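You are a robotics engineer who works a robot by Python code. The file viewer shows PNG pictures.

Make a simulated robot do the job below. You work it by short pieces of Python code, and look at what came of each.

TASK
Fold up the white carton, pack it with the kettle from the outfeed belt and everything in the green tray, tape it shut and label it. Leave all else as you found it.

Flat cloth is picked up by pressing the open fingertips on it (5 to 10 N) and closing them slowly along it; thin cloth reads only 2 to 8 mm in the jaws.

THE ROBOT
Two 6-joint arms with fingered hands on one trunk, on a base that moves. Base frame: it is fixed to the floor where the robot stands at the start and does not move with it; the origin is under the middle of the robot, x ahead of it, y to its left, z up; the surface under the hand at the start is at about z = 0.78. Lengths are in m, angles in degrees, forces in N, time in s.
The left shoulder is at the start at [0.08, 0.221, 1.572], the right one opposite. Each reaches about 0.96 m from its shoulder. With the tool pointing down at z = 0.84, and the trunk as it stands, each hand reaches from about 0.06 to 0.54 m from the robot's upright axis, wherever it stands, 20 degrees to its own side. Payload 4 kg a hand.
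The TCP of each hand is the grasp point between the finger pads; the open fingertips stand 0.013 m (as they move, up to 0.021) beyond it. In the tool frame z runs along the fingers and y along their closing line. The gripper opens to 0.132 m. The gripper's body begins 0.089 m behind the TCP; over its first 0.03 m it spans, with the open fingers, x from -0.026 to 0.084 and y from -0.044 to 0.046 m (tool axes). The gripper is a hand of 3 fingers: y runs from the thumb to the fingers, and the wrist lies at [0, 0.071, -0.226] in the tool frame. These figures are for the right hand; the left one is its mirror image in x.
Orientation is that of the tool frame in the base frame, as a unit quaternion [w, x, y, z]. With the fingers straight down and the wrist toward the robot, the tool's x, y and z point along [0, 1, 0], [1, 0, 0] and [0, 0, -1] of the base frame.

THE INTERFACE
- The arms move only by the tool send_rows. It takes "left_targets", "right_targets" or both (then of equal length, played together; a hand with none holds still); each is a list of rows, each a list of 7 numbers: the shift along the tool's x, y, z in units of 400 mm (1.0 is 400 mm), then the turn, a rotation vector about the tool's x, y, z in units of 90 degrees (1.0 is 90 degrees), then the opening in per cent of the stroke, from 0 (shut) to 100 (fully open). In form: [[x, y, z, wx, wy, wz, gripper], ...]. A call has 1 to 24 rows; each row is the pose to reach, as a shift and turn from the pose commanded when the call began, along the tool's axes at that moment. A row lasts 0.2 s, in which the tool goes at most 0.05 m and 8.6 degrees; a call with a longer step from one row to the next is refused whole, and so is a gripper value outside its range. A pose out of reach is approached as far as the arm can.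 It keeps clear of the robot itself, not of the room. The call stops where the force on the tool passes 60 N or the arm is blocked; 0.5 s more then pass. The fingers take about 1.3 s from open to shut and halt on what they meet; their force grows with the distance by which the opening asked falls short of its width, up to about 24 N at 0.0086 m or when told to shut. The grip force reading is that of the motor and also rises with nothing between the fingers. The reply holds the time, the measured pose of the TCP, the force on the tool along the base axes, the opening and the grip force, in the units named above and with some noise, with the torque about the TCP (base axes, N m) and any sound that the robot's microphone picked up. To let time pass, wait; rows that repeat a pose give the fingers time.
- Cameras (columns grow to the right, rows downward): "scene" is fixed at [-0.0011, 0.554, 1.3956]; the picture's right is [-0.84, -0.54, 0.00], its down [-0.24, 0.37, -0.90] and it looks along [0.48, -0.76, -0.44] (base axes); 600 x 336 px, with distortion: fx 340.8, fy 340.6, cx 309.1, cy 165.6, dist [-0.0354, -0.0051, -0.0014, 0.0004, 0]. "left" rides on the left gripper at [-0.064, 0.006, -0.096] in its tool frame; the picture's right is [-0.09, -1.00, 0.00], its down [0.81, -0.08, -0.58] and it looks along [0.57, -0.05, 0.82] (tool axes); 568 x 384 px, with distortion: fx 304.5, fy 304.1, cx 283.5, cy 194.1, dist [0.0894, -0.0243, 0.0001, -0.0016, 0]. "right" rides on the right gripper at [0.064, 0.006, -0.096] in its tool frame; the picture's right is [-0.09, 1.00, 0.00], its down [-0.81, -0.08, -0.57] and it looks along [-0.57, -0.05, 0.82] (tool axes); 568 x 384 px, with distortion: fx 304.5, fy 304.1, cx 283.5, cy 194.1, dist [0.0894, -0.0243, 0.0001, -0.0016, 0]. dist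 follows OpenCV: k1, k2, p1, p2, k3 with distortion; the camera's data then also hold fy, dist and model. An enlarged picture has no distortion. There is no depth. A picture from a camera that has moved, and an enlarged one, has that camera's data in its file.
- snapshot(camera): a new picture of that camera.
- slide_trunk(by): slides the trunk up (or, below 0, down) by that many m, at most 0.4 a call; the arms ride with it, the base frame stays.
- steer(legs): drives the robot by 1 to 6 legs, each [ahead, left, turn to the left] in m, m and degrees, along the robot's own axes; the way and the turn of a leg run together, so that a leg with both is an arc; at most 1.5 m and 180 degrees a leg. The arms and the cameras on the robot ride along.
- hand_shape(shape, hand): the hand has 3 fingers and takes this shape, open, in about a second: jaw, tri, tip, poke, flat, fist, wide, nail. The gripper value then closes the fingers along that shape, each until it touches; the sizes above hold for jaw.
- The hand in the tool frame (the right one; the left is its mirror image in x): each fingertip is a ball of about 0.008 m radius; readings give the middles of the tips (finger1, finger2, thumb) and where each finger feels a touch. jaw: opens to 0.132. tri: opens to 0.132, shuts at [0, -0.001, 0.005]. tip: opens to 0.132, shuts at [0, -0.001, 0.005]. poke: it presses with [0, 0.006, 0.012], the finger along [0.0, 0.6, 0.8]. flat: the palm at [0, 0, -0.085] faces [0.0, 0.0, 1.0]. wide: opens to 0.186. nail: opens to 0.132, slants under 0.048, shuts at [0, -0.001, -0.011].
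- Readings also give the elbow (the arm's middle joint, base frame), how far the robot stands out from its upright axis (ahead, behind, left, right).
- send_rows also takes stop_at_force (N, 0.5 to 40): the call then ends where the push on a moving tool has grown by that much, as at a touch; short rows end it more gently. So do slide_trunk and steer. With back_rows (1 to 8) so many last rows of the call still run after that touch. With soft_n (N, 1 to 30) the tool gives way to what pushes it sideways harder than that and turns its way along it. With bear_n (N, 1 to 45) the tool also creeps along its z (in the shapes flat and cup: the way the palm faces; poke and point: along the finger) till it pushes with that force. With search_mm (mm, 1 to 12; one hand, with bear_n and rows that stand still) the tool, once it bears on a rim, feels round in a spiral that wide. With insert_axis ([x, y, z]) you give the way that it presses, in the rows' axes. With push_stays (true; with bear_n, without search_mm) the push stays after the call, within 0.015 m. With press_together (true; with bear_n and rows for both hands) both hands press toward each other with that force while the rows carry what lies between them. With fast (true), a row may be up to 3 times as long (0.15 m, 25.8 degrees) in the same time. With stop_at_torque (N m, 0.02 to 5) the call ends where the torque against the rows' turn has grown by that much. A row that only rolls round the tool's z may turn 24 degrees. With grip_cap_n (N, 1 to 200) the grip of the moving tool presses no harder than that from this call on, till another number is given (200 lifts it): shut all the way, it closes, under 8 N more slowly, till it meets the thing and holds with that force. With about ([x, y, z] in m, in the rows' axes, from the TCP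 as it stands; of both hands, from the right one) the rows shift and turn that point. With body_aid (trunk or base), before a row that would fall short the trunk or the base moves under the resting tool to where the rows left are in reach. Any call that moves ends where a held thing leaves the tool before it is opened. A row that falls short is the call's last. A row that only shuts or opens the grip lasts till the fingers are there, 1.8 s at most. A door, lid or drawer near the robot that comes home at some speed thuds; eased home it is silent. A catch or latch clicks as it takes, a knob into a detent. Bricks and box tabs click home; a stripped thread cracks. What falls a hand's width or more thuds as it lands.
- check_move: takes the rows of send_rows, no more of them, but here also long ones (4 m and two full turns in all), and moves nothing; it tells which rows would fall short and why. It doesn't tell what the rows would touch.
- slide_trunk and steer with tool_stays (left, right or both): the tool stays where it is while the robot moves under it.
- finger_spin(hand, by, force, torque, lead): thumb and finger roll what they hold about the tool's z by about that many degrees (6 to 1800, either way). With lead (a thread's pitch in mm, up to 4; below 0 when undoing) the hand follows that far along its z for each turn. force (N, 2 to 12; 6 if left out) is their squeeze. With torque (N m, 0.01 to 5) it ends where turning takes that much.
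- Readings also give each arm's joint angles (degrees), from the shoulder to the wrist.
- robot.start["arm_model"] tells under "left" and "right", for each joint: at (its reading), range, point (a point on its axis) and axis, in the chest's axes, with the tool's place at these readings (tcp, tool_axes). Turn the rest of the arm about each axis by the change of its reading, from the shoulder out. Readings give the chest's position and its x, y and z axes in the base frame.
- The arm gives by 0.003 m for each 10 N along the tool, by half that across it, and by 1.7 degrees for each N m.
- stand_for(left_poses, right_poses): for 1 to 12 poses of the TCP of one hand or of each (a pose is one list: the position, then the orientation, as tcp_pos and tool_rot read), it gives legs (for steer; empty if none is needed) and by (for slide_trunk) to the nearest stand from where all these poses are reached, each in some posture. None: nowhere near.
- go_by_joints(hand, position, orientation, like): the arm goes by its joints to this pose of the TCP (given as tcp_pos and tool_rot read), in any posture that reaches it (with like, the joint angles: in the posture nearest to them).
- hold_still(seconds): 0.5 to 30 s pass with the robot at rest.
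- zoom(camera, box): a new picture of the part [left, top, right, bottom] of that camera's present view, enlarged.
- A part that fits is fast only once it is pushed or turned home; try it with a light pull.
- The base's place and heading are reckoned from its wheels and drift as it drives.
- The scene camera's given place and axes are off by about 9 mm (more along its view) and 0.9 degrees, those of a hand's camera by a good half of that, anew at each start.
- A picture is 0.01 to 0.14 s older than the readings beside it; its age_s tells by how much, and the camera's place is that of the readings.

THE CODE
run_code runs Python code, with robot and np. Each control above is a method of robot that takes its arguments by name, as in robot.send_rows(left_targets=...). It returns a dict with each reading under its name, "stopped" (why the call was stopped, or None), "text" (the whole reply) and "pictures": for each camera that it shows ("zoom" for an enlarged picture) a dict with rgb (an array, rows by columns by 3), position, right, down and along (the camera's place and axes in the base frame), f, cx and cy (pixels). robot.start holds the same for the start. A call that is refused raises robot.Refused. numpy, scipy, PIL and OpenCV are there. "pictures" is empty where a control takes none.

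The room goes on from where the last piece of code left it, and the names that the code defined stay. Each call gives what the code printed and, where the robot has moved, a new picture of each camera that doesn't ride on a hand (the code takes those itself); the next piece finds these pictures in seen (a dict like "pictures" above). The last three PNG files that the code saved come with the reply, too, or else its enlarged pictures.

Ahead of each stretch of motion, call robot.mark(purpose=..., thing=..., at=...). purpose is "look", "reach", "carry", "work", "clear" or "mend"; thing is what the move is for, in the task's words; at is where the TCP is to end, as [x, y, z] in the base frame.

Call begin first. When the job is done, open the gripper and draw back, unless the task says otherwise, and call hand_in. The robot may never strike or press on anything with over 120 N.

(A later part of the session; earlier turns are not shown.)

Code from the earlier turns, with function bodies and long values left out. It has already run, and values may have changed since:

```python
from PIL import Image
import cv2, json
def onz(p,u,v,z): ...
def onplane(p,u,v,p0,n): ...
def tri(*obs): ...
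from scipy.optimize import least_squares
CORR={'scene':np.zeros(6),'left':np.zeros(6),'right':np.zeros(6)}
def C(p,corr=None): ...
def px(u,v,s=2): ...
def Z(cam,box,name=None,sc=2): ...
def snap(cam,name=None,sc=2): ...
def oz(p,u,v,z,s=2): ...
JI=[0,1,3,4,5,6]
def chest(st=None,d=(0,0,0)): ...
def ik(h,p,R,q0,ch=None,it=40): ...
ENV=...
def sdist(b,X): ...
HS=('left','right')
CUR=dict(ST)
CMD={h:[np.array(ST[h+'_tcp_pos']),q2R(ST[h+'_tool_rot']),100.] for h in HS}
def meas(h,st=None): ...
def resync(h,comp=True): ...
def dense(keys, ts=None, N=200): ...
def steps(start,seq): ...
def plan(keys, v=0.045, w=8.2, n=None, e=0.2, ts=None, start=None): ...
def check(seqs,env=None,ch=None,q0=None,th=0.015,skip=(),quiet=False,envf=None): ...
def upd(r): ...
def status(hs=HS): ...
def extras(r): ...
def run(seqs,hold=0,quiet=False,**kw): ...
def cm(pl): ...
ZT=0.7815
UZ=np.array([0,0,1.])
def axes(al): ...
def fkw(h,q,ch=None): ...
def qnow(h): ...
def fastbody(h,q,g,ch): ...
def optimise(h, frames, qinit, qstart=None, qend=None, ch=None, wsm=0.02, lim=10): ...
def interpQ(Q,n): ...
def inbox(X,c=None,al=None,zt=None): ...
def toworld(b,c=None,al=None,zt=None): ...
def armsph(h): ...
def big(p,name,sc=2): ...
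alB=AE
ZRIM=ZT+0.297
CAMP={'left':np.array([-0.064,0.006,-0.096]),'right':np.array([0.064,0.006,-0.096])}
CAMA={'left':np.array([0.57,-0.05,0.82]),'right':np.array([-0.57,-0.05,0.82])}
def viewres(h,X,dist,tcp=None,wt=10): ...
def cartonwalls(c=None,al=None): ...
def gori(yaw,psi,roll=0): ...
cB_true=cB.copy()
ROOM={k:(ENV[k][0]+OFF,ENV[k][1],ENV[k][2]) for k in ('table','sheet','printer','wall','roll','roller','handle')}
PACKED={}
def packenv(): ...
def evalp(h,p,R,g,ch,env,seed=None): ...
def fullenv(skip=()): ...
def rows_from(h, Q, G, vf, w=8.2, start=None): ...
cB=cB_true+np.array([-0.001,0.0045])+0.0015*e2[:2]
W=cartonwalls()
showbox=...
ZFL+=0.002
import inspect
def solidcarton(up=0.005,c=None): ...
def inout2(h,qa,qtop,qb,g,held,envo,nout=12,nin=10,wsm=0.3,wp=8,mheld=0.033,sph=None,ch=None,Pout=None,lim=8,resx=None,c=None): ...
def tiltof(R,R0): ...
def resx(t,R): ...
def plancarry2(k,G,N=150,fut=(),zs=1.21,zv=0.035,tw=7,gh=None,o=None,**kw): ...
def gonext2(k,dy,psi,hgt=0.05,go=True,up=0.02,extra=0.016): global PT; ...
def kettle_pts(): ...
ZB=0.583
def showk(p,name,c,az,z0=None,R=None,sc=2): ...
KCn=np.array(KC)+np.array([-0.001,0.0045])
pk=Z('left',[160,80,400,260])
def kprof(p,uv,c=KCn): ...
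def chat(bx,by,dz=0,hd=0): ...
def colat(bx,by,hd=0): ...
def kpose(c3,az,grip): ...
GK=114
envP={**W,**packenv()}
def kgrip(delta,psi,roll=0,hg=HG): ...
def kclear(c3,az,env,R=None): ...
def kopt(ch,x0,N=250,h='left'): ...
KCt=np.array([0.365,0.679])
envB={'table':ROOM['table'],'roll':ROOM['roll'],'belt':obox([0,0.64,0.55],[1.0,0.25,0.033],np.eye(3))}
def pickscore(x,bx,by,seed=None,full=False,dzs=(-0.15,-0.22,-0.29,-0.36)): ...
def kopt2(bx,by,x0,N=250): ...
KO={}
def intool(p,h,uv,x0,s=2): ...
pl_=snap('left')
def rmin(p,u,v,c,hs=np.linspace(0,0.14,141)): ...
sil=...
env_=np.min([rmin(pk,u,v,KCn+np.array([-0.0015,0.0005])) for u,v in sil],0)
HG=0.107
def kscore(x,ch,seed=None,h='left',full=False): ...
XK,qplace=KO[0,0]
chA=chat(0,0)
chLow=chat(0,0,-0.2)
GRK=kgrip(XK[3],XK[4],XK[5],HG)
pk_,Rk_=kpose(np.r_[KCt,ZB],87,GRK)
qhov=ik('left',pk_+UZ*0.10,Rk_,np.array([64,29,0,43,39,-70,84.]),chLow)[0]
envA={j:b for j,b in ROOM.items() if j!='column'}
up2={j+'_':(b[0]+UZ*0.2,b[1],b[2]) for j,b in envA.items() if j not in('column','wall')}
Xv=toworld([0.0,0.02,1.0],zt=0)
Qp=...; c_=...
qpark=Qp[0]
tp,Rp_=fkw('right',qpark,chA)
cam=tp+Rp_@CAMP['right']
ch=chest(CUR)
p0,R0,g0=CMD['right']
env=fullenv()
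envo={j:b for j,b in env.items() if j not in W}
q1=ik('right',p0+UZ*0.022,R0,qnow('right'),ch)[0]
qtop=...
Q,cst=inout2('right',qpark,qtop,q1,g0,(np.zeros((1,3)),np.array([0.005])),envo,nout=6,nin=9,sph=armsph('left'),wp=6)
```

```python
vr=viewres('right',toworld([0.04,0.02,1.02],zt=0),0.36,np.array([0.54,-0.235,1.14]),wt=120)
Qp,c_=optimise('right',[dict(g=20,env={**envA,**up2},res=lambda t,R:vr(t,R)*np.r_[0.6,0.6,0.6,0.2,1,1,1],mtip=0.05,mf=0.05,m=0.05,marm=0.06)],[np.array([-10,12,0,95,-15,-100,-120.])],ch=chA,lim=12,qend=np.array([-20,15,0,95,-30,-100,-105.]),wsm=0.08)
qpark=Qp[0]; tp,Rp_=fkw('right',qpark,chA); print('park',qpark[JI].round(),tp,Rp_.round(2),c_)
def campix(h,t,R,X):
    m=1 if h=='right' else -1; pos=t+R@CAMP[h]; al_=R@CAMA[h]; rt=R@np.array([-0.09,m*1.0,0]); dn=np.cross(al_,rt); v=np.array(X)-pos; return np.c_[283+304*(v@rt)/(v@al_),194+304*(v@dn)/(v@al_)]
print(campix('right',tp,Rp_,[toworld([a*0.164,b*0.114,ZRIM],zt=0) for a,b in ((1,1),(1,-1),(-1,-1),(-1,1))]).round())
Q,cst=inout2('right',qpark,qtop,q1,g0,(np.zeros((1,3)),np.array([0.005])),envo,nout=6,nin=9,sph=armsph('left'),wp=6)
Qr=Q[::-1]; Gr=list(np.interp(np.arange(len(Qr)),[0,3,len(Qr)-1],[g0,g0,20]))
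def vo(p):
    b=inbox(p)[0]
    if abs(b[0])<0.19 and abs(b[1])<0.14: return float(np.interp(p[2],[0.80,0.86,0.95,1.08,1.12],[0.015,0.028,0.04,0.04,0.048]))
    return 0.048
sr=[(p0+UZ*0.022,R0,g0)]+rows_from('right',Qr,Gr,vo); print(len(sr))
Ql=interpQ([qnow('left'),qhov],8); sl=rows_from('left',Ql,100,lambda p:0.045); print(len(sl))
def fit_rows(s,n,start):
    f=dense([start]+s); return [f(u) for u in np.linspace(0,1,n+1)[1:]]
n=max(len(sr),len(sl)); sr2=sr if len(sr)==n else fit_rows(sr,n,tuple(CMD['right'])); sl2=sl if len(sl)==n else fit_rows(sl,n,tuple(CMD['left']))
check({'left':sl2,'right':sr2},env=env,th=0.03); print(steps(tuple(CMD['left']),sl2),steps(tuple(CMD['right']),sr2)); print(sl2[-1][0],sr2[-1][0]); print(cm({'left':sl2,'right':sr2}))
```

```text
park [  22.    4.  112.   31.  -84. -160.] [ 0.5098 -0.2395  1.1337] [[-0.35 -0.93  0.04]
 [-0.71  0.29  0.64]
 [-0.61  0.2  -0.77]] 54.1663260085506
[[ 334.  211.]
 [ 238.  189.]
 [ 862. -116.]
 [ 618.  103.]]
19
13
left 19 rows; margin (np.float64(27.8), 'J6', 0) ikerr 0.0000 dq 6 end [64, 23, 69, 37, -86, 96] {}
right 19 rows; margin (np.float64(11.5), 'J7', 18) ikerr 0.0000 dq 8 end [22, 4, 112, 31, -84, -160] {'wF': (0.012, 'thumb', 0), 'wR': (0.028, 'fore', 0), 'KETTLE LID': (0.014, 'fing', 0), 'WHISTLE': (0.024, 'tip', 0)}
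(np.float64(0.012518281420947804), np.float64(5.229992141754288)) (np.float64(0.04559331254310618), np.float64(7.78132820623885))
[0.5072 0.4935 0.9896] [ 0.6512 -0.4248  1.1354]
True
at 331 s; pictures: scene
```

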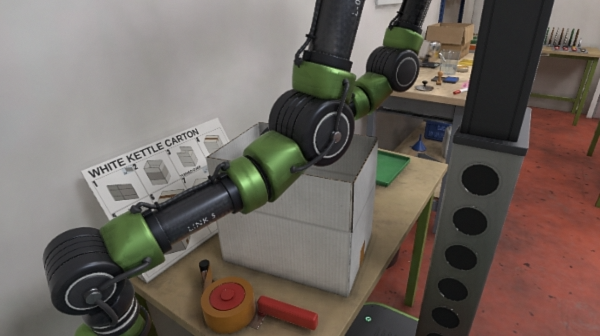

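```python
for yaw,psi,roll in ((185,0,0),(185,15,0),(185,15,-12),(195,15,-15),(195,20,-20),(200,10,-20),(185,15,12),(195,20,15)):
    R_=gori(yaw,psi,roll); t_=np.array([0.53,-0.25,1.13]); q,e=ik('right',t_,R_,np.array([-10,12,0,95,-15,-100,-120.]),chA)
    print(yaw,psi,roll,R_[:,2].round(2),q[JI].round(),round(e,4),campix('right',t_,R_,[toworld([a*0.164,b*0.114,ZRIM],zt=0) for a,b in ((1,1),(1,-1),(-1,-1),(-1,1))]).round().tolist())
```

```text
185 0 0 [ 0.  0. -1.] [   5.    6.  116.    7.  -83. -189.] 0.0 [[271.0, 414.0], [211.0, 294.0], [690.0, 239.0], [569.0, 392.0]]
185 15 0 [ 0.02 -0.26 -0.97] [  -3.    5.  117.  -11.  -80. -189.] 0.0 [[267.0, 531.0], [204.0, 345.0], [729.0, 282.0], [645.0, 505.0]]
185 15 -12 [-0.19 -0.27 -0.94] [  -4.   12.  109.  -13.  -92. -189.] 0.0 [[278.0, 544.0], [197.0, 366.0], [628.0, 225.0], [589.0, 422.0]]
195 15 -15 [-0.19 -0.31 -0.93] [  -4.   12.  108.   -8.  -93. -197.] 0.0 [[210.0, 568.0], [155.0, 367.0], [575.0, 269.0], [523.0, 453.0]]
195 20 -20 [-0.25 -0.4  -0.88] [  -7.   14.  105.  -16.  -95. -197.] 0.0 [[220.0, 642.0], [153.0, 401.0], [565.0, 263.0], [541.0, 464.0]]
200 10 -20 [-0.27 -0.27 -0.93] [  -2.   16.  105.   -3.  -98. -201.] 0.0001 [[174.0, 546.0], [129.0, 359.0], [520.0, 263.0], [461.0, 422.0]]
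185 15 12 [ 0.23 -0.23 -0.94] [  -2.   -3.  122.   -8.  -66. -190.] 0.0 [[260.0, 515.0], [215.0, 327.0], [870.0, 379.0], [705.0, 621.0]]
195 20 15 [ 0.34 -0.25 -0.91] [  -1.   -7.  124.    1.  -60. -205.] 0.0 [[185.0, 522.0], [183.0, 317.0], [817.0, 501.0], [615.0, 724.0]]
at 331 s; pictures: none, as the robot has not moved
```

```python
robot.mark(purpose='reach',thing='kettle on the outfeed belt; right hand leaves the carton',at=[float(x) for x in pk_])
r=upd(robot.hand_shape(shape='wide',hand='left')); print(CUR['left_fingertips'],CUR['left_grip_width'],CUR['left_tcp_pos'])
r=run({'left':sl2,'right':sr2})
PR0=snap('right'); PL0=snap('left','a.png')
if not r['stopped']:
    x_,y_,h_=CUR['robot x, y, heading']; print(x_,y_,h_)
    r=upd(robot.steer(legs=[[-x_,-y_,0]])); print(r['stopped'],CUR['robot x, y, heading'],CUR['chest position'])
    for h in HS: resync(h,False)
    status(); PR1=snap('right'); showbox(PR1,'b.png'); PL1=snap('left'); showk(PL1,'c.png',KCt,87)
```

```text
[[-0.0122, 0.101, -0.0119], [0.0121, 0.1019, -0.0117], [-0.0002, -0.1028, -0.0136]] 0.1846 [0.424, 0.5006, 0.8955]
  >> stops so far: 1, the hardest at 62 N
t 336.6
l tcp [0.5054 0.4929 0.9902] err [-1.8 -0.6  0.6] 0.2 deg F [-0.5, 0.7, -0.3] T [-0.03, 0.01, 0.02] w 0.1846 gf 0.0 q [64, 23, 70, 37, -87, 96]
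r tcp [ 0.6521 -0.4235  1.1366] err [0.9 1.3 1.2] 0.2 deg F [0.1, 0.0, -0.1] T [-0.04, 0.0, -0.02] w 0.0282 gf 0.1 q [21, 4, 114, 31, -84, -160]
0.1384 -0.1868 0.1
None [-0.0029, -0.0039, -0.2] [-0.0006, 0.0036, 1.574]
l tcp [0.369  0.6772 0.9895] err [0. 0. 0.] 0.0 deg F [-0.8, 0.5, -0.7] T [-0.02, -0.01, 0.02] w 0.1846 gf 0.0 q [64, 23, 70, 37, -87, 96]
r tcp [ 0.5131 -0.2404  1.1385] err [0. 0. 0.] 0.0 deg F [-0.8, 0.4, 0.2] T [-0.02, -0.04, 0.0] w 0.0281 gf 0.0 q [22, 4, 113, 31, -84, -160]
at 338 s; pictures: scene, a.png, b.png, c.png
```

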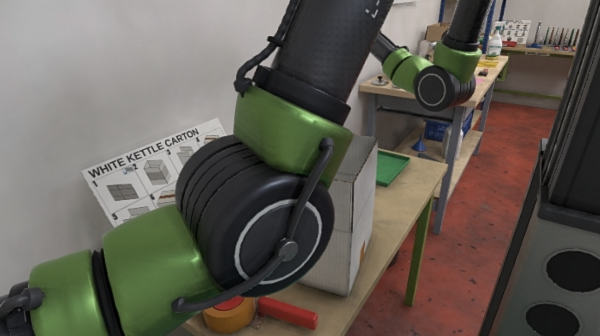

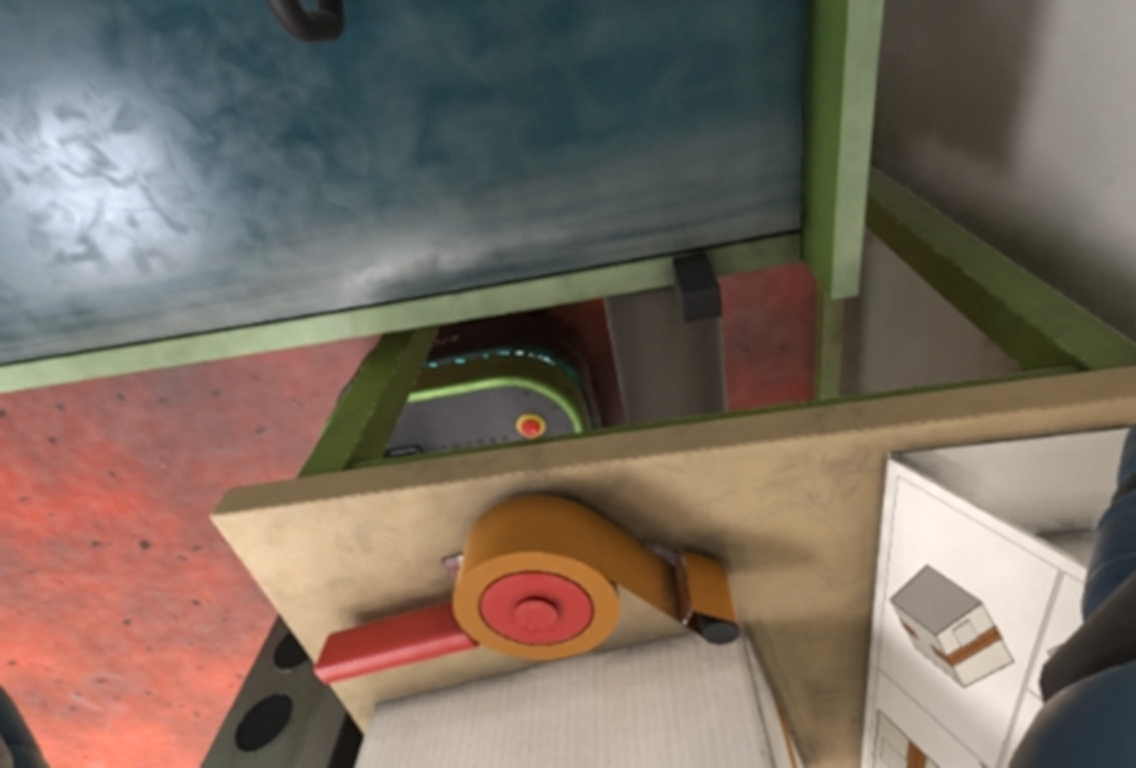

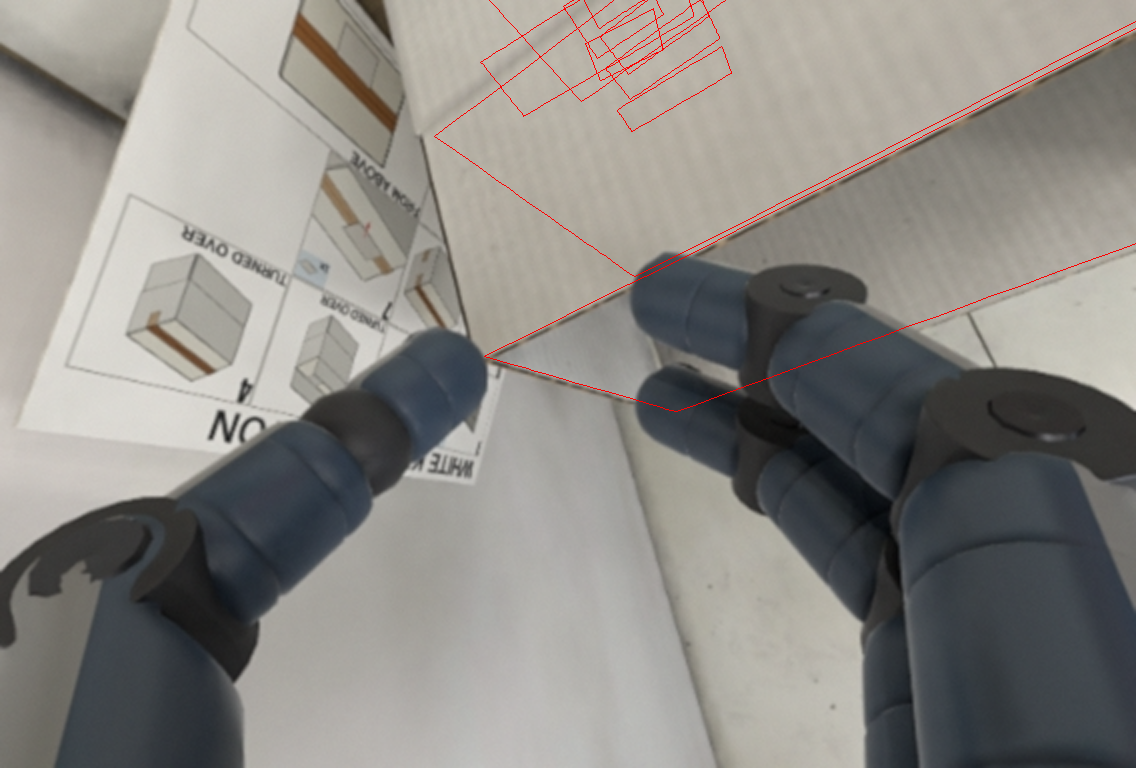

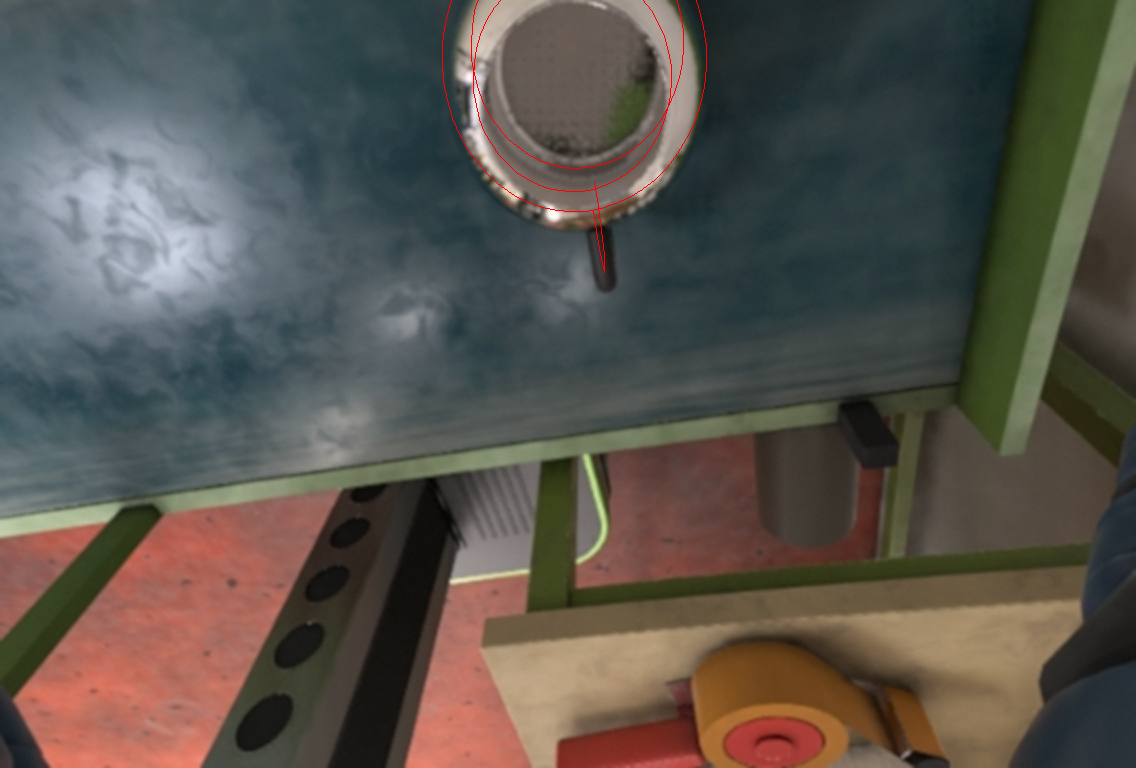

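```python
ZR1=Z('right',[180,30,420,230]); big(ZR1,'c.png')
r=upd(robot.slide_trunk(by=-0.2)); print(r['stopped'],CUR['chest position'])
for h in HS: resync(h,False)
status(); PL2=snap('left'); showk(PL2,'a.png',KCt,87); PR2=snap('right'); showbox(PR2,'b.png')
```

```text
None [0.0059, -0.0051, 1.3737]
l tcp [0.3712 0.6724 0.7918] err [0. 0. 0.] 0.0 deg F [0.3, 0.7, 0.6] T [0.0, -0.03, 0.0] w 0.1846 gf 0.1 q [64, 23, 70, 37, -87, 96]
r tcp [ 0.5152 -0.2435  0.937 ] err [0. 0. 0.] 0.0 deg F [0.2, -1.1, -0.2] T [0.0, 0.01, -0.01] w 0.0281 gf 0.0 q [21, 4, 114, 31, -84, -160]
at 341 s; pictures: scene, c.png, a.png, b.png
```

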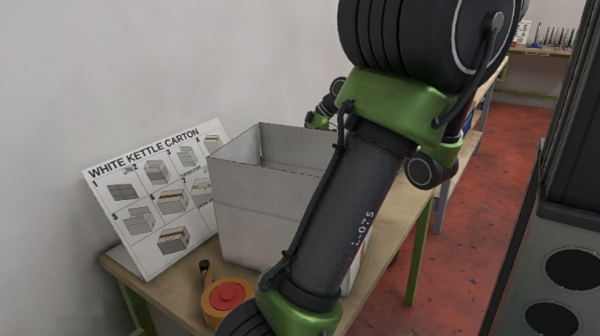

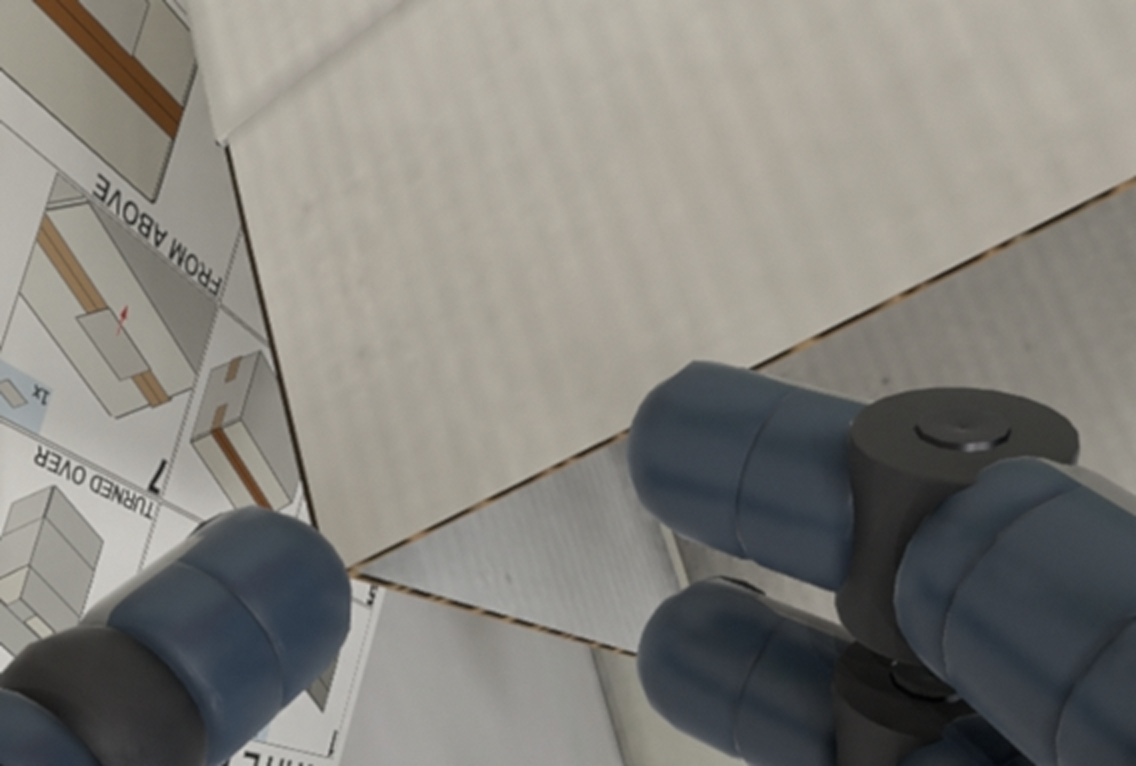

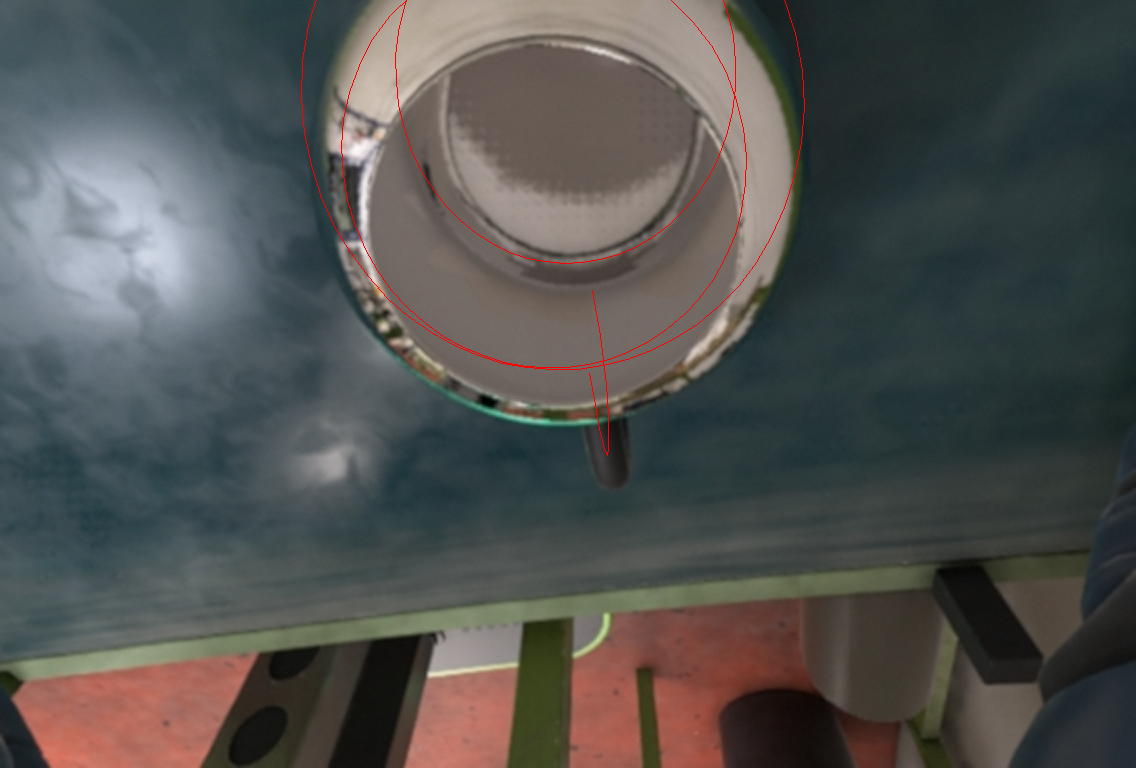

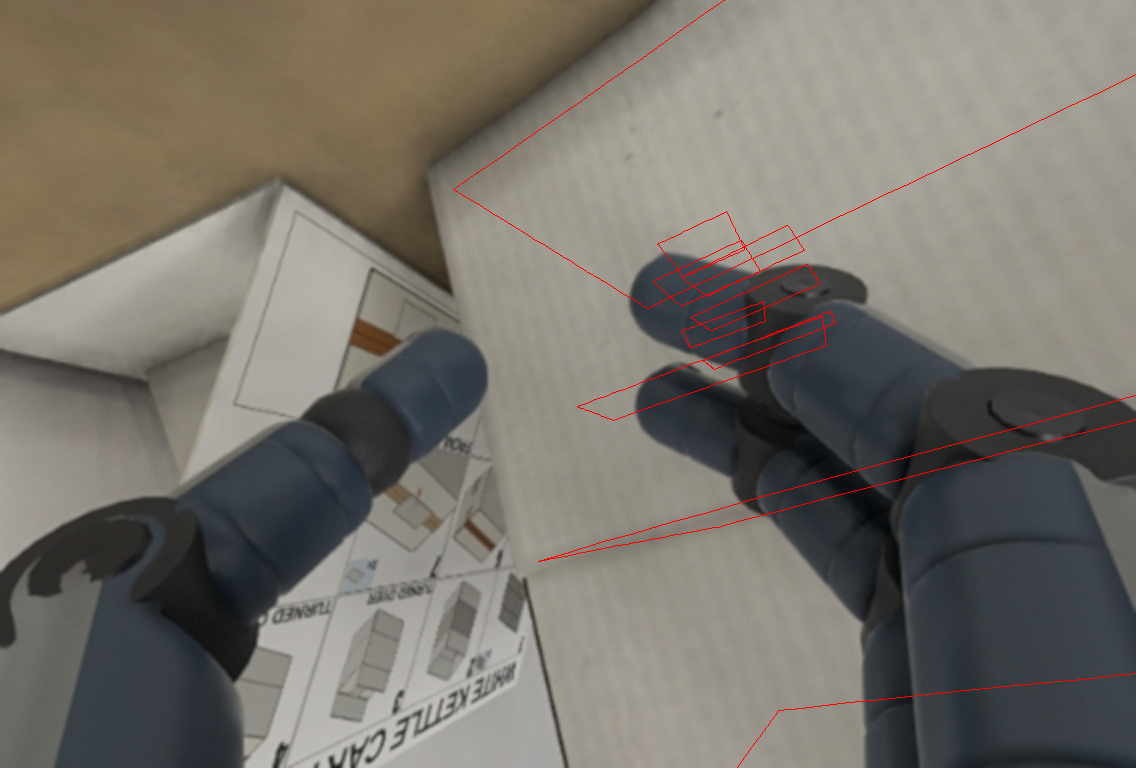

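```python
ZK=Z('left',[140,0,420,250]); big(ZK,'a.png')
rim2=[(375,165),(368,220),(385,285),(440,355),(500,390),(570,405),(640,385),(700,335),(738,260),(740,200),(715,130),(670,80),(600,45),(540,38),(470,55),(410,105)]
rim1=[(480,95),(500,150),(545,183),(585,190),(630,172),(665,125),(668,70),(640,20),(530,8),(492,50)]
def fk_(x): return np.r_[[np.linalg.norm(oz(PL2,u,v,x[2])[:2]-x[:2])-x[3] for u,v in rim2],[0.5*(np.linalg.norm(oz(PL1,u,v,x[2])[:2]-x[:2])-x[3]) for u,v in rim1]]
s=least_squares(fk_,[0.365,0.67,0.7235,0.05]); print(s.x,np.abs(s.fun).max())
for z in (0.7185,0.7235):
    s2=least_squares(lambda x:fk_([x[0],x[1],z,x[2]])[:16],[0.365,0.67,0.05]); print(z,s2.x,np.abs(s2.fun).max())
print(oz(PL2,610,475,ZB+0.10),oz(PL1,605,280,ZB+0.08))
# carton from the right camera
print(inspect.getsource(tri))
a,b=axes(alB)
print('rim corner',inbox(oz(ZR1,352,572,ZRIM),zt=0)[0],'crease corner',inbox(oz(ZR1,222,143,0.9635),zt=0)[0],'foot',inbox(oz(PR2,429,168,ZT),zt=0)[0],inbox(oz(PR2,655,0,ZT),zt=0)[0])
X1=tri([(C(ZR1),*px(222,143,2)),(C(PR2),*px(525,578,2))]); print(X1, inbox(X1[0] if isinstance(X1,tuple) else X1,zt=0)[0])
print('rim right',inbox(oz(ZR1,1136,180,ZRIM),zt=0)[0],inbox(oz(PR1,1136,35,ZRIM),zt=0)[0],'far',inbox(oz(ZR1,635,655,ZRIM),zt=0)[0])
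```

```text
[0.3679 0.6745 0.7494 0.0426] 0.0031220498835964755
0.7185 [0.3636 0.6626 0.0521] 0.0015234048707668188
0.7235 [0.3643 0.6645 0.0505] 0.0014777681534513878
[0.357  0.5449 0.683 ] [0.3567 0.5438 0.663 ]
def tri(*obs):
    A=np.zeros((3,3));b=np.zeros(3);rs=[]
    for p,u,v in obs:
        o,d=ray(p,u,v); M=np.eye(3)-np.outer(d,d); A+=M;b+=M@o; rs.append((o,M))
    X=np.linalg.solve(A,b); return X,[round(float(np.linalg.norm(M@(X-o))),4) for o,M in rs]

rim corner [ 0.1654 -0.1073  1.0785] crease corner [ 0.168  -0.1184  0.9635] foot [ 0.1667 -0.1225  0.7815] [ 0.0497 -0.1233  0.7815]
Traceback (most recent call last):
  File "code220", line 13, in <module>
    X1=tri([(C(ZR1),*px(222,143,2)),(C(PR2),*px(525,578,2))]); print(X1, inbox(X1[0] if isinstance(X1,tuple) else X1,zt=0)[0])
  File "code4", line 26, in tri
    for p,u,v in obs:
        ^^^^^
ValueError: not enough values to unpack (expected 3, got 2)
at 341 s; pictures: a.png
```

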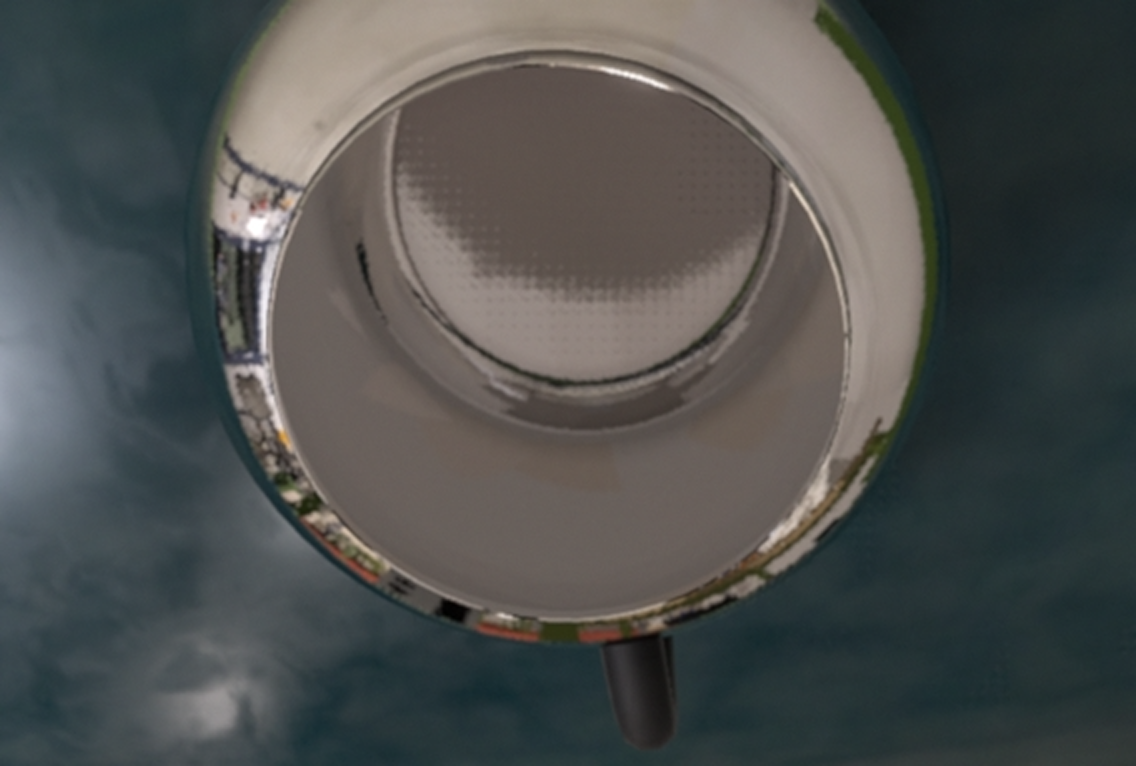

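```python
im=cv2.resize(PL1['rgb'][0:160,210:370],None,fx=6,fy=6,interpolation=cv2.INTER_CUBIC); Image.fromarray(im).save('a.png')
print(C(PL1)['position'],C(PL2)['position'],C(pk)['position'])
X1=tri((C(ZR1),*px(222,143,2)),(C(PR2),*px(525,578,2))); print(X1, inbox(X1[0],zt=0)[0])
print('rim right',inbox(oz(ZR1,1136,180,ZRIM),zt=0)[0],inbox(oz(PR1,1136,35,ZRIM),zt=0)[0],'far',inbox(oz(ZR1,635,655,ZRIM),zt=0)[0])
print(CORR)
```

```text
[0.3858 0.7285 1.0828] [0.388  0.7239 0.8854] [0.4481 0.4366 0.9834]
(array([ 0.587 , -0.1262,  0.9683]), [0.0003, 0.0003]) [ 0.1645 -0.1226  0.9683]
rim right [-0.0012 -0.11    1.0785] [-0.0557 -0.1097  1.0785] far [0.1672 0.0468 1.0785]
{'scene': array([-0.0034, -0.0017,  0.0027, -0.0173,  0.0096,  0.021 ]), 'left': array([-0.0007,  0.0032,  0.0075, -0.0023,  0.0103,  0.0005]), 'right': array([ 0.0016,  0.001 ,  0.0046, -0.0018, -0.0023, -0.0057])}
at 341 s; pictures: a.png
```

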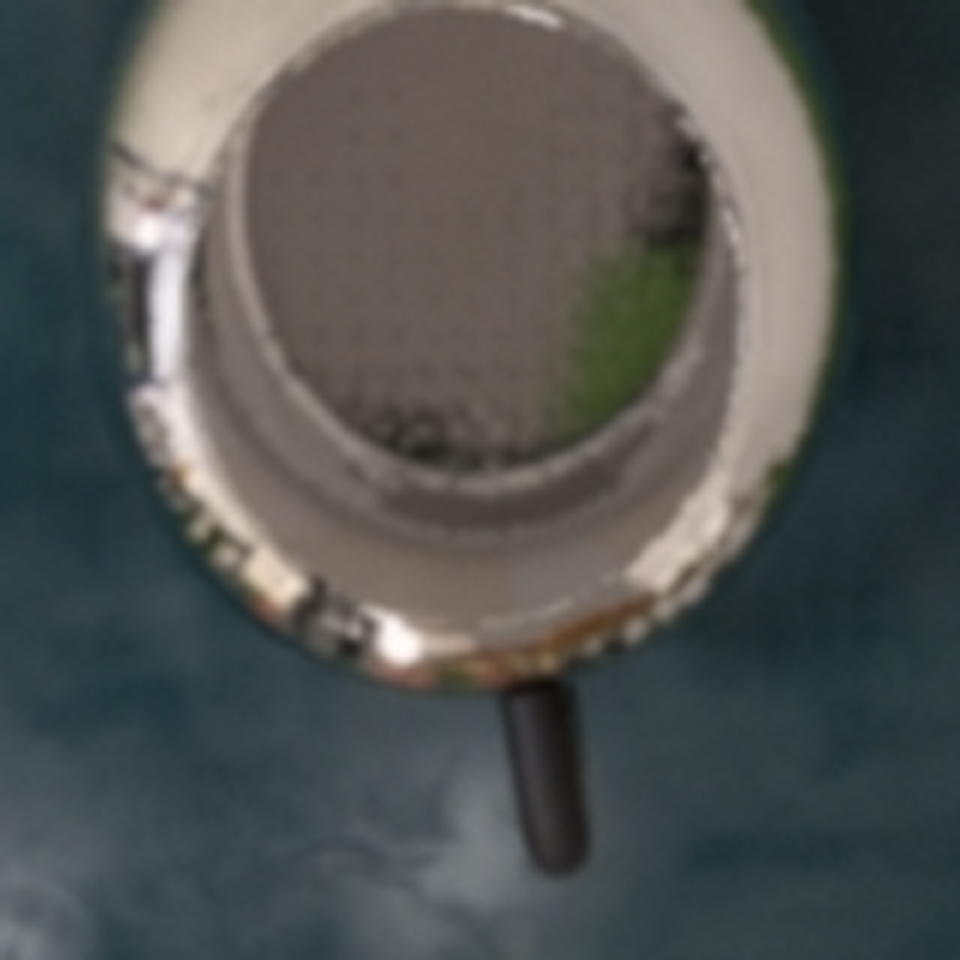

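```python
c1=[(188,300),(205,430),(260,530),(350,600),(480,632),(600,595),(690,510),(735,390),(742,290),(715,170),(650,75),(560,15),(370,15),(270,85),(210,190)]
r1=[(210+(u+0.5)/6-0.5,(v+0.5)/6-0.5) for u,v in c1]
zk=[(275,330),(290,430),(345,520),(440,585),(570,615),(690,590),(780,520),(835,420),(845,320),(820,225),(760,150),(670,88),(550,65),(440,88),(350,150),(295,230)]
pkr=[(297,420),(315,355),(360,312),(415,300),(480,318),(540,370),(580,445),(586,520),(565,595),(520,632),(470,642),(410,620),(345,560),(308,490)]
def circ(P):
    s=least_squares(lambda x:np.linalg.norm(P[:,:2]-x[:2],axis=1)-x[2],np.r_[P[:,:2].mean(0),0.05]); return np.r_[s.x,np.abs(s.fun).max()].round(4)
for z in (0.71,0.72,0.73,0.74,0.75):
    print(z,circ(np.array([onz(C(PL1),u,v,z) for u,v in r1])),circ(np.array([oz(ZK,u,v,z) for u,v in zk])),circ(np.array([oz(pk,u,v,z) for u,v in pkr])))
```

```text
0.71 [0.3629 0.665  0.0523 0.0009] [0.3619 0.6583 0.0547 0.0006] [0.3579 0.6901 0.0532 0.0015]
0.72 [0.3635 0.6667 0.0509 0.0009] [0.3634 0.662  0.0515 0.0006] [0.3612 0.6809 0.0512 0.0014]
0.73 [0.3641 0.6684 0.0495 0.0009] [0.3649 0.6658 0.0484 0.0005] [0.3645 0.6716 0.0493 0.0014]
0.74 [0.3647 0.6701 0.0481 0.0009] [0.3664 0.6695 0.0453 0.0005] [0.3678 0.6623 0.0474 0.0013]
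0.75 [0.3653 0.6718 0.0467 0.0008] [0.3679 0.6733 0.0422 0.0005] [0.3711 0.653  0.0454 0.0013]
at 341 s; pictures: none, as the robot has not moved
```

```python
dC=np.array(cB_true)-cB; cB=np.array(cB_true,float)
for o_ in PACKED.values(): o_['xw'][:2]+=dC
W=cartonwalls(); envP={**W,**packenv()}
ROOM={j:ENV[j] for j in ('table','sheet','printer','tray','roll','roller','handle','wall','column','label')}
KCt=np.array([0.3643,0.6645]); ZB=0.585; KAZ=86.5
pk_,Rk_=kpose(np.r_[KCt,ZB],KAZ,GRK)
pl=plan({'left':[(pk_+UZ*0.05,Rk_,100),(pk_,Rk_,94)]},v=0.022,e=0.3); print(len(pl['left']))
check(pl,env={**ROOM,**W},th=0.03)
if cm(pl):
    robot.mark(purpose='reach',thing='kettle',at=[float(x) for x in pk_])
    pl['left']+=[(pk_,Rk_,88),(pk_,Rk_,83),(pk_,Rk_,78),(pk_,Rk_,73),(pk_,Rk_,73),(pk_,Rk_,73)]
    r=run(pl); print(CUR['left_fingertips']); PL3=snap('left','a.png')
```

```text
6
left 6 rows; margin (np.float64(29.1), 'J6', 0) ikerr 0.0002 dq 6 end [64, 26, 48, 39, -72, 84] {}
  >> left_mean force: [0.41, -0.09, 1.05]
  >> left_touch: [[-0.0122, 0.0738, 0.0008], [0.0118, 0.0734, 0.0019], [-0.0005, -0.0641, -0.0217]]
  >> right_mean force: [-0.05, -0.03, -0.1]
  >> stops so far: 1, the hardest at 62 N
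t 345.4
l tcp [0.3646 0.6652 0.6925] err [0.3 0.7 0.5] 0.3 deg F [0.4, -0.1, 2.2] T [0.06, 0.1, 0.02] w 0.1379 gf 15.7 q [64, 26, 48, 39, -73, 84]
[[-0.0115, 0.0801, 0.0013], [0.012, 0.0789, 0.0007], [0.0002, -0.0778, 0.0007]]
at 345 s; pictures: scene, a.png
```

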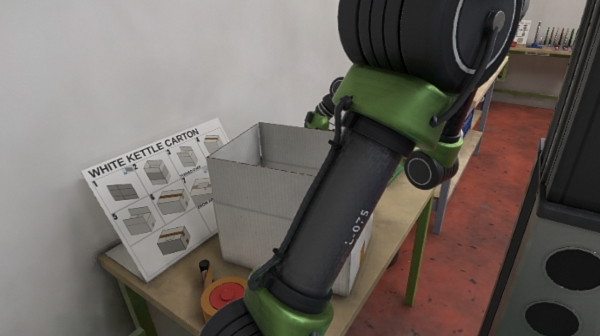

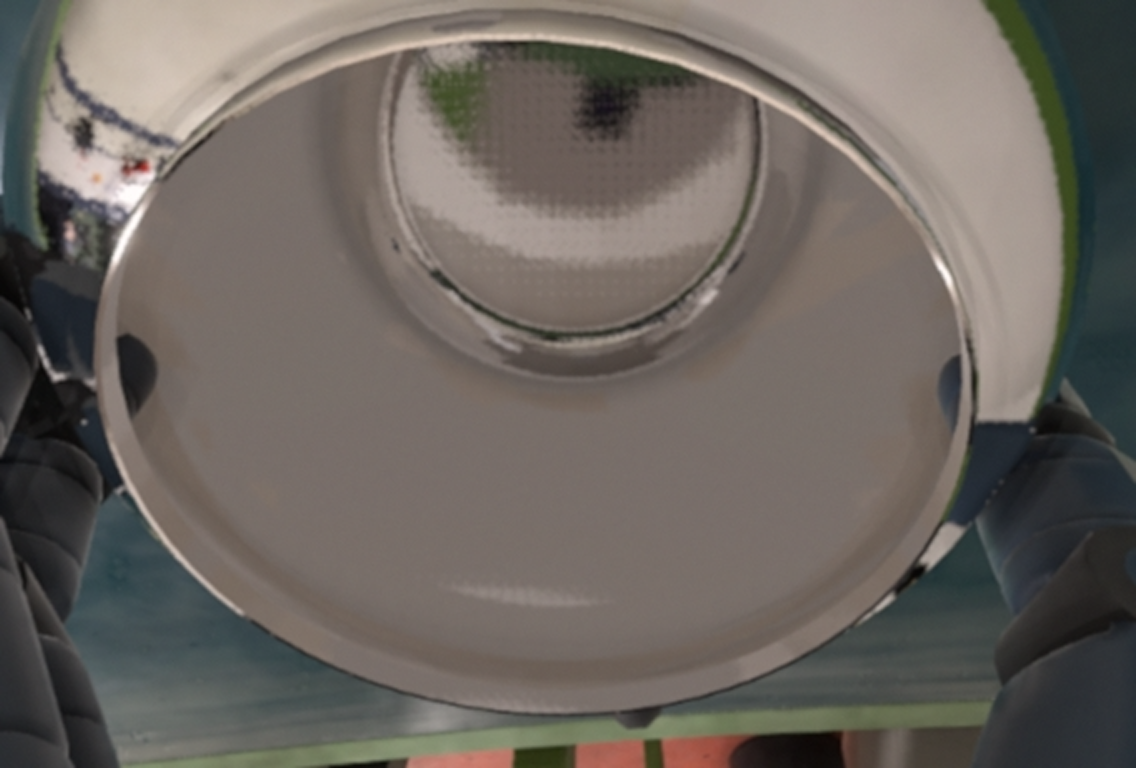

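```python
GH=69
robot.mark(purpose='carry',thing='kettle into the carton',at=[float(x) for x in toworld([XK[0],XK[1],ZFL+HG],zt=0)])
r=run({'left':[(pk_,Rk_,GH),(pk_+UZ*0.002,Rk_,GH),(pk_+UZ*0.007,Rk_,GH),(pk_+UZ*0.014,Rk_,GH),(pk_+UZ*0.02,Rk_,GH)]},hold=2)
print(CUR['left_fingertips']); PL4=snap('left','a.png')
```

```text
>> left_mean force: [-0.18, -0.06, -4.33]
  >> left_touch: [[-0.0112, 0.0718, -0.0064], [0.0107, 0.0721, -0.0019], [0.0, -0.064, -0.0189]]
  >> right_mean force: [-0.08, -0.08, 0.03]
  >> stops so far: 1, the hardest at 62 N
t 348.2
l tcp [0.3646 0.665  0.7113] err [ 0.3  0.5 -0.7] 0.4 deg F [0.0, -0.3, -4.7] T [0.0, -0.01, -0.01] w 0.134 gf 17.2 q [65, 24, 54, 38, -76, 87]
[[-0.0114, 0.0791, 0.0031], [0.0116, 0.0779, 0.003], [-0.0002, -0.0784, 0.0025]]
at 348 s; pictures: scene, a.png
```

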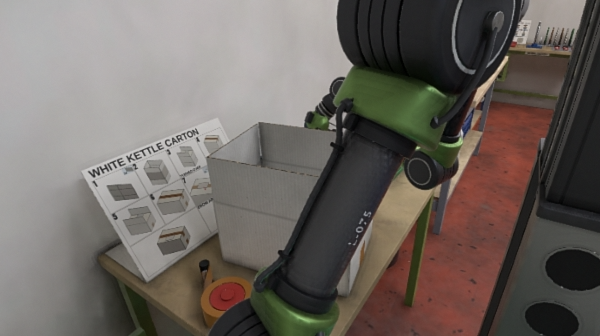

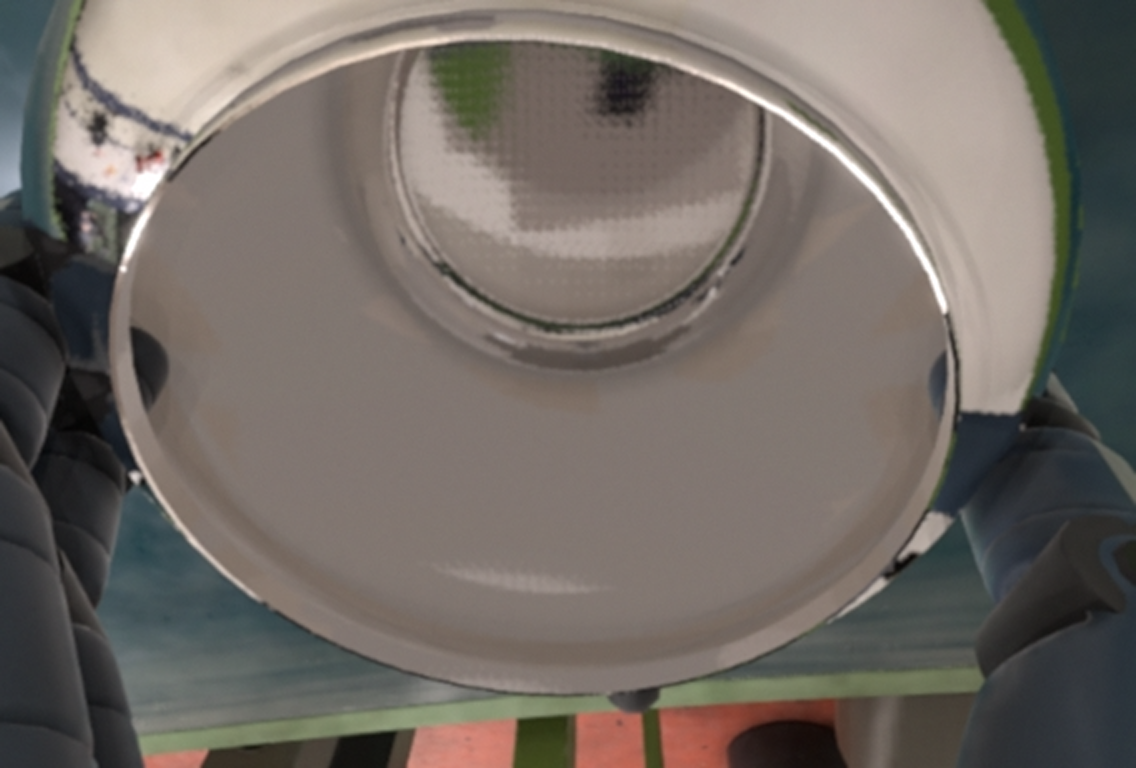

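```python
r=upd(robot.hold_still(seconds=2)); extras(r); status(['left']); PL5=snap('left')
def rimfit(p,guess):
    pass
g1=cv2.cvtColor(PL4['rgb'],cv2.COLOR_RGB2GRAY).astype(float); g2=cv2.cvtColor(PL5['rgb'],cv2.COLOR_RGB2GRAY).astype(float)
def edge(g,col,r0,r1):
    v=g[r0:r1,col-3:col+4].mean(1); d=np.abs(np.diff(v)); i=d.argmax(); w=d[max(0,i-2):i+3]; return r0+max(0,i-2)+(w*np.arange(len(w))).sum()/w.sum()
for g in (cv2.cvtColor(PL3['rgb'],cv2.COLOR_RGB2GRAY).astype(float),g1,g2): print([round(edge(g,c,325,362),2) for c in (230,260,280)],[round(edge(g,c,12,30),2) for c in (230,260,300)])
big(PL5,'a.png')
```

```text
>> left_mean force: [0.03, 0.0, -4.34]
  >> left_touch: [[-0.0121, 0.0723, -0.0048], [0.0107, 0.072, -0.0026], [0.0004, -0.0642, -0.0196]]
  >> right_mean force: [0.08, 0.19, -0.16]
  >> stops so far: 1, the hardest at 62 N
l tcp [0.3646 0.6651 0.7113] err [ 0.3  0.6 -0.7] 0.4 deg F [-0.1, -0.2, -4.1] T [-0.01, -0.03, 0.02] w 0.1417 gf 24.1 q [65, 24, 54, 38, -76, 87]
[np.float64(351.6), np.float64(355.3), np.float64(356.07)] [np.float64(19.93), np.float64(19.18), np.float64(22.26)]
[np.float64(341.37), np.float64(345.57), np.float64(356.65)] [np.float64(19.7), np.float64(19.14), np.float64(23.03)]
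[np.float64(339.21), np.float64(343.39), np.float64(344.51)] [np.float64(20.79), np.float64(20.04), np.float64(24.19)]
at 350 s; pictures: scene, a.png
```

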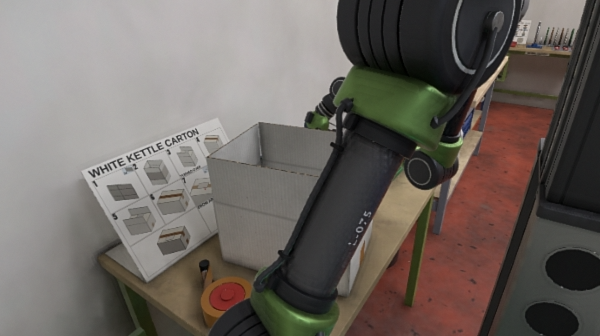

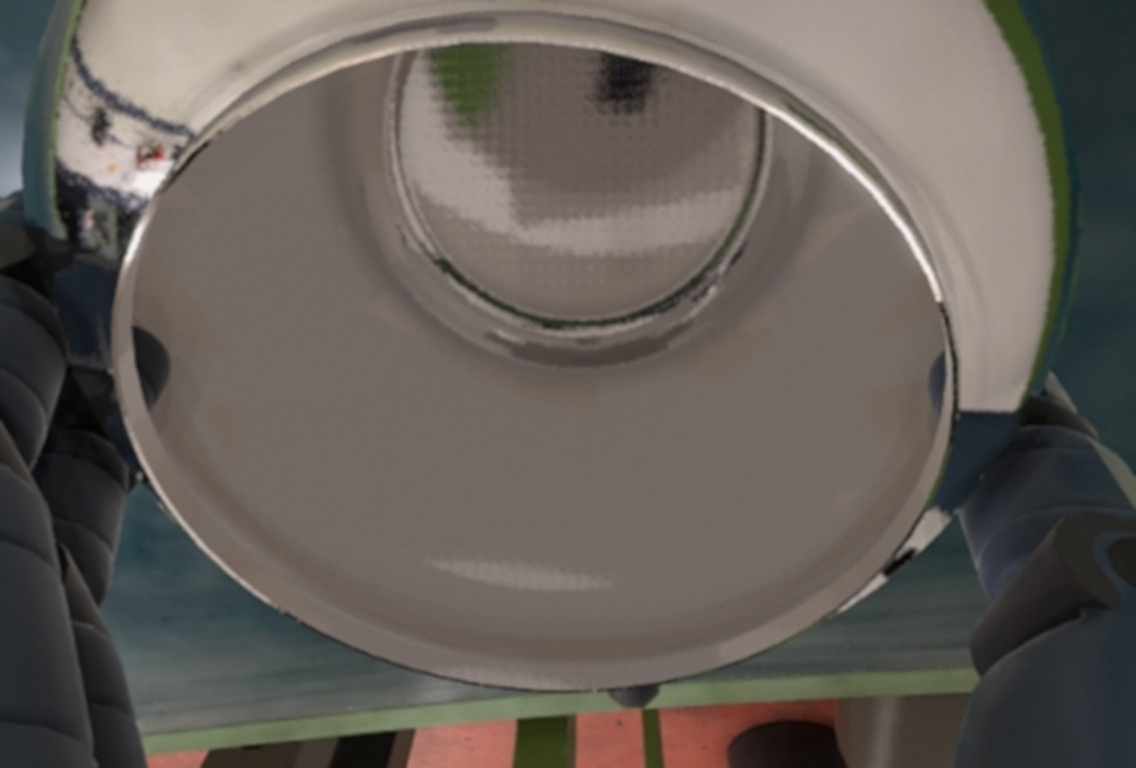

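```python
PL5b=snap('left')
r=upd(robot.hold_still(seconds=2)); extras(r); status(['left']); PL6=snap('left')
for p_ in (PL5,PL5b,PL6):
    g=cv2.cvtColor(p_['rgb'],cv2.COLOR_RGB2GRAY).astype(float); print([round(float(edge(g,c,325,362)),2) for c in (230,260)],[round(float(edge(g,c,12,30)),2) for c in (230,260,300)])
print(CUR['left_fingertips'])
```

```text
>> left_mean force: [-0.19, -0.14, -4.31]
  >> left_touch: [[-0.0117, 0.0716, -0.0051], [0.0112, 0.0723, -0.0039], [-0.0008, -0.0638, -0.0196]]
  >> right_mean force: [-0.01, -0.09, 0.06]
  >> stops so far: 1, the hardest at 62 N
l tcp [0.3646 0.6651 0.7113] err [ 0.3  0.6 -0.7] 0.4 deg F [0.5, -0.5, -4.4] T [0.01, -0.03, 0.0] w 0.1417 gf 24.1 q [65, 24, 54, 38, -76, 87]
[339.21, 343.39] [20.79, 20.04, 24.19]
[339.22, 343.4] [20.79, 20.01, 24.2]
[339.21, 343.39] [20.79, 20.02, 24.19]
[[-0.0114, 0.0791, 0.0031], [0.0116, 0.0779, 0.003], [-0.0002, -0.0784, 0.0025]]
at 352 s; pictures: scene
```

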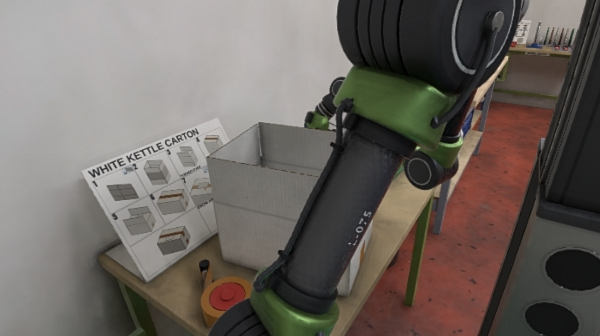

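```python
rp=[(133,300),(145,420),(220,540),(330,620),(450,660),(570,675),(700,655),(820,590),(905,490),(945,370),(935,280),(880,200),(790,120),(680,65),(560,43),(450,45),(340,70),(240,120),(170,190)]
pm,Rm=meas('left')
for z in (0.737,0.740,0.743,0.746): print(z,circ(np.array([oz(PL5,u,v,z) for u,v in rp])))
bp=[(400,130),(420,220),(480,290),(582,323),(680,295),(740,220),(760,130)]
for z in (0.600,0.605): print(z,circ(np.array([oz(PL5,u,v,z) for u,v in bp])))
print(pm, oz(PL5,633,697,0.602+0.10))
showk(PL6,'a.png',KCt,KAZ,z0=0.601)
```

```text
0.737 [0.3613 0.6603 0.0553 0.0014]
0.74 [0.3622 0.6627 0.0529 0.0013]
0.743 [0.3631 0.6652 0.0505 0.0012]
0.746 [0.3641 0.6677 0.0482 0.0012]
0.6 [0.3666 0.6674 0.0574 0.001 ]
0.605 [0.367  0.6686 0.056  0.001 ]
[0.3646 0.6651 0.7113] [0.3556 0.5352 0.702 ]
at 352 s; pictures: a.png
```

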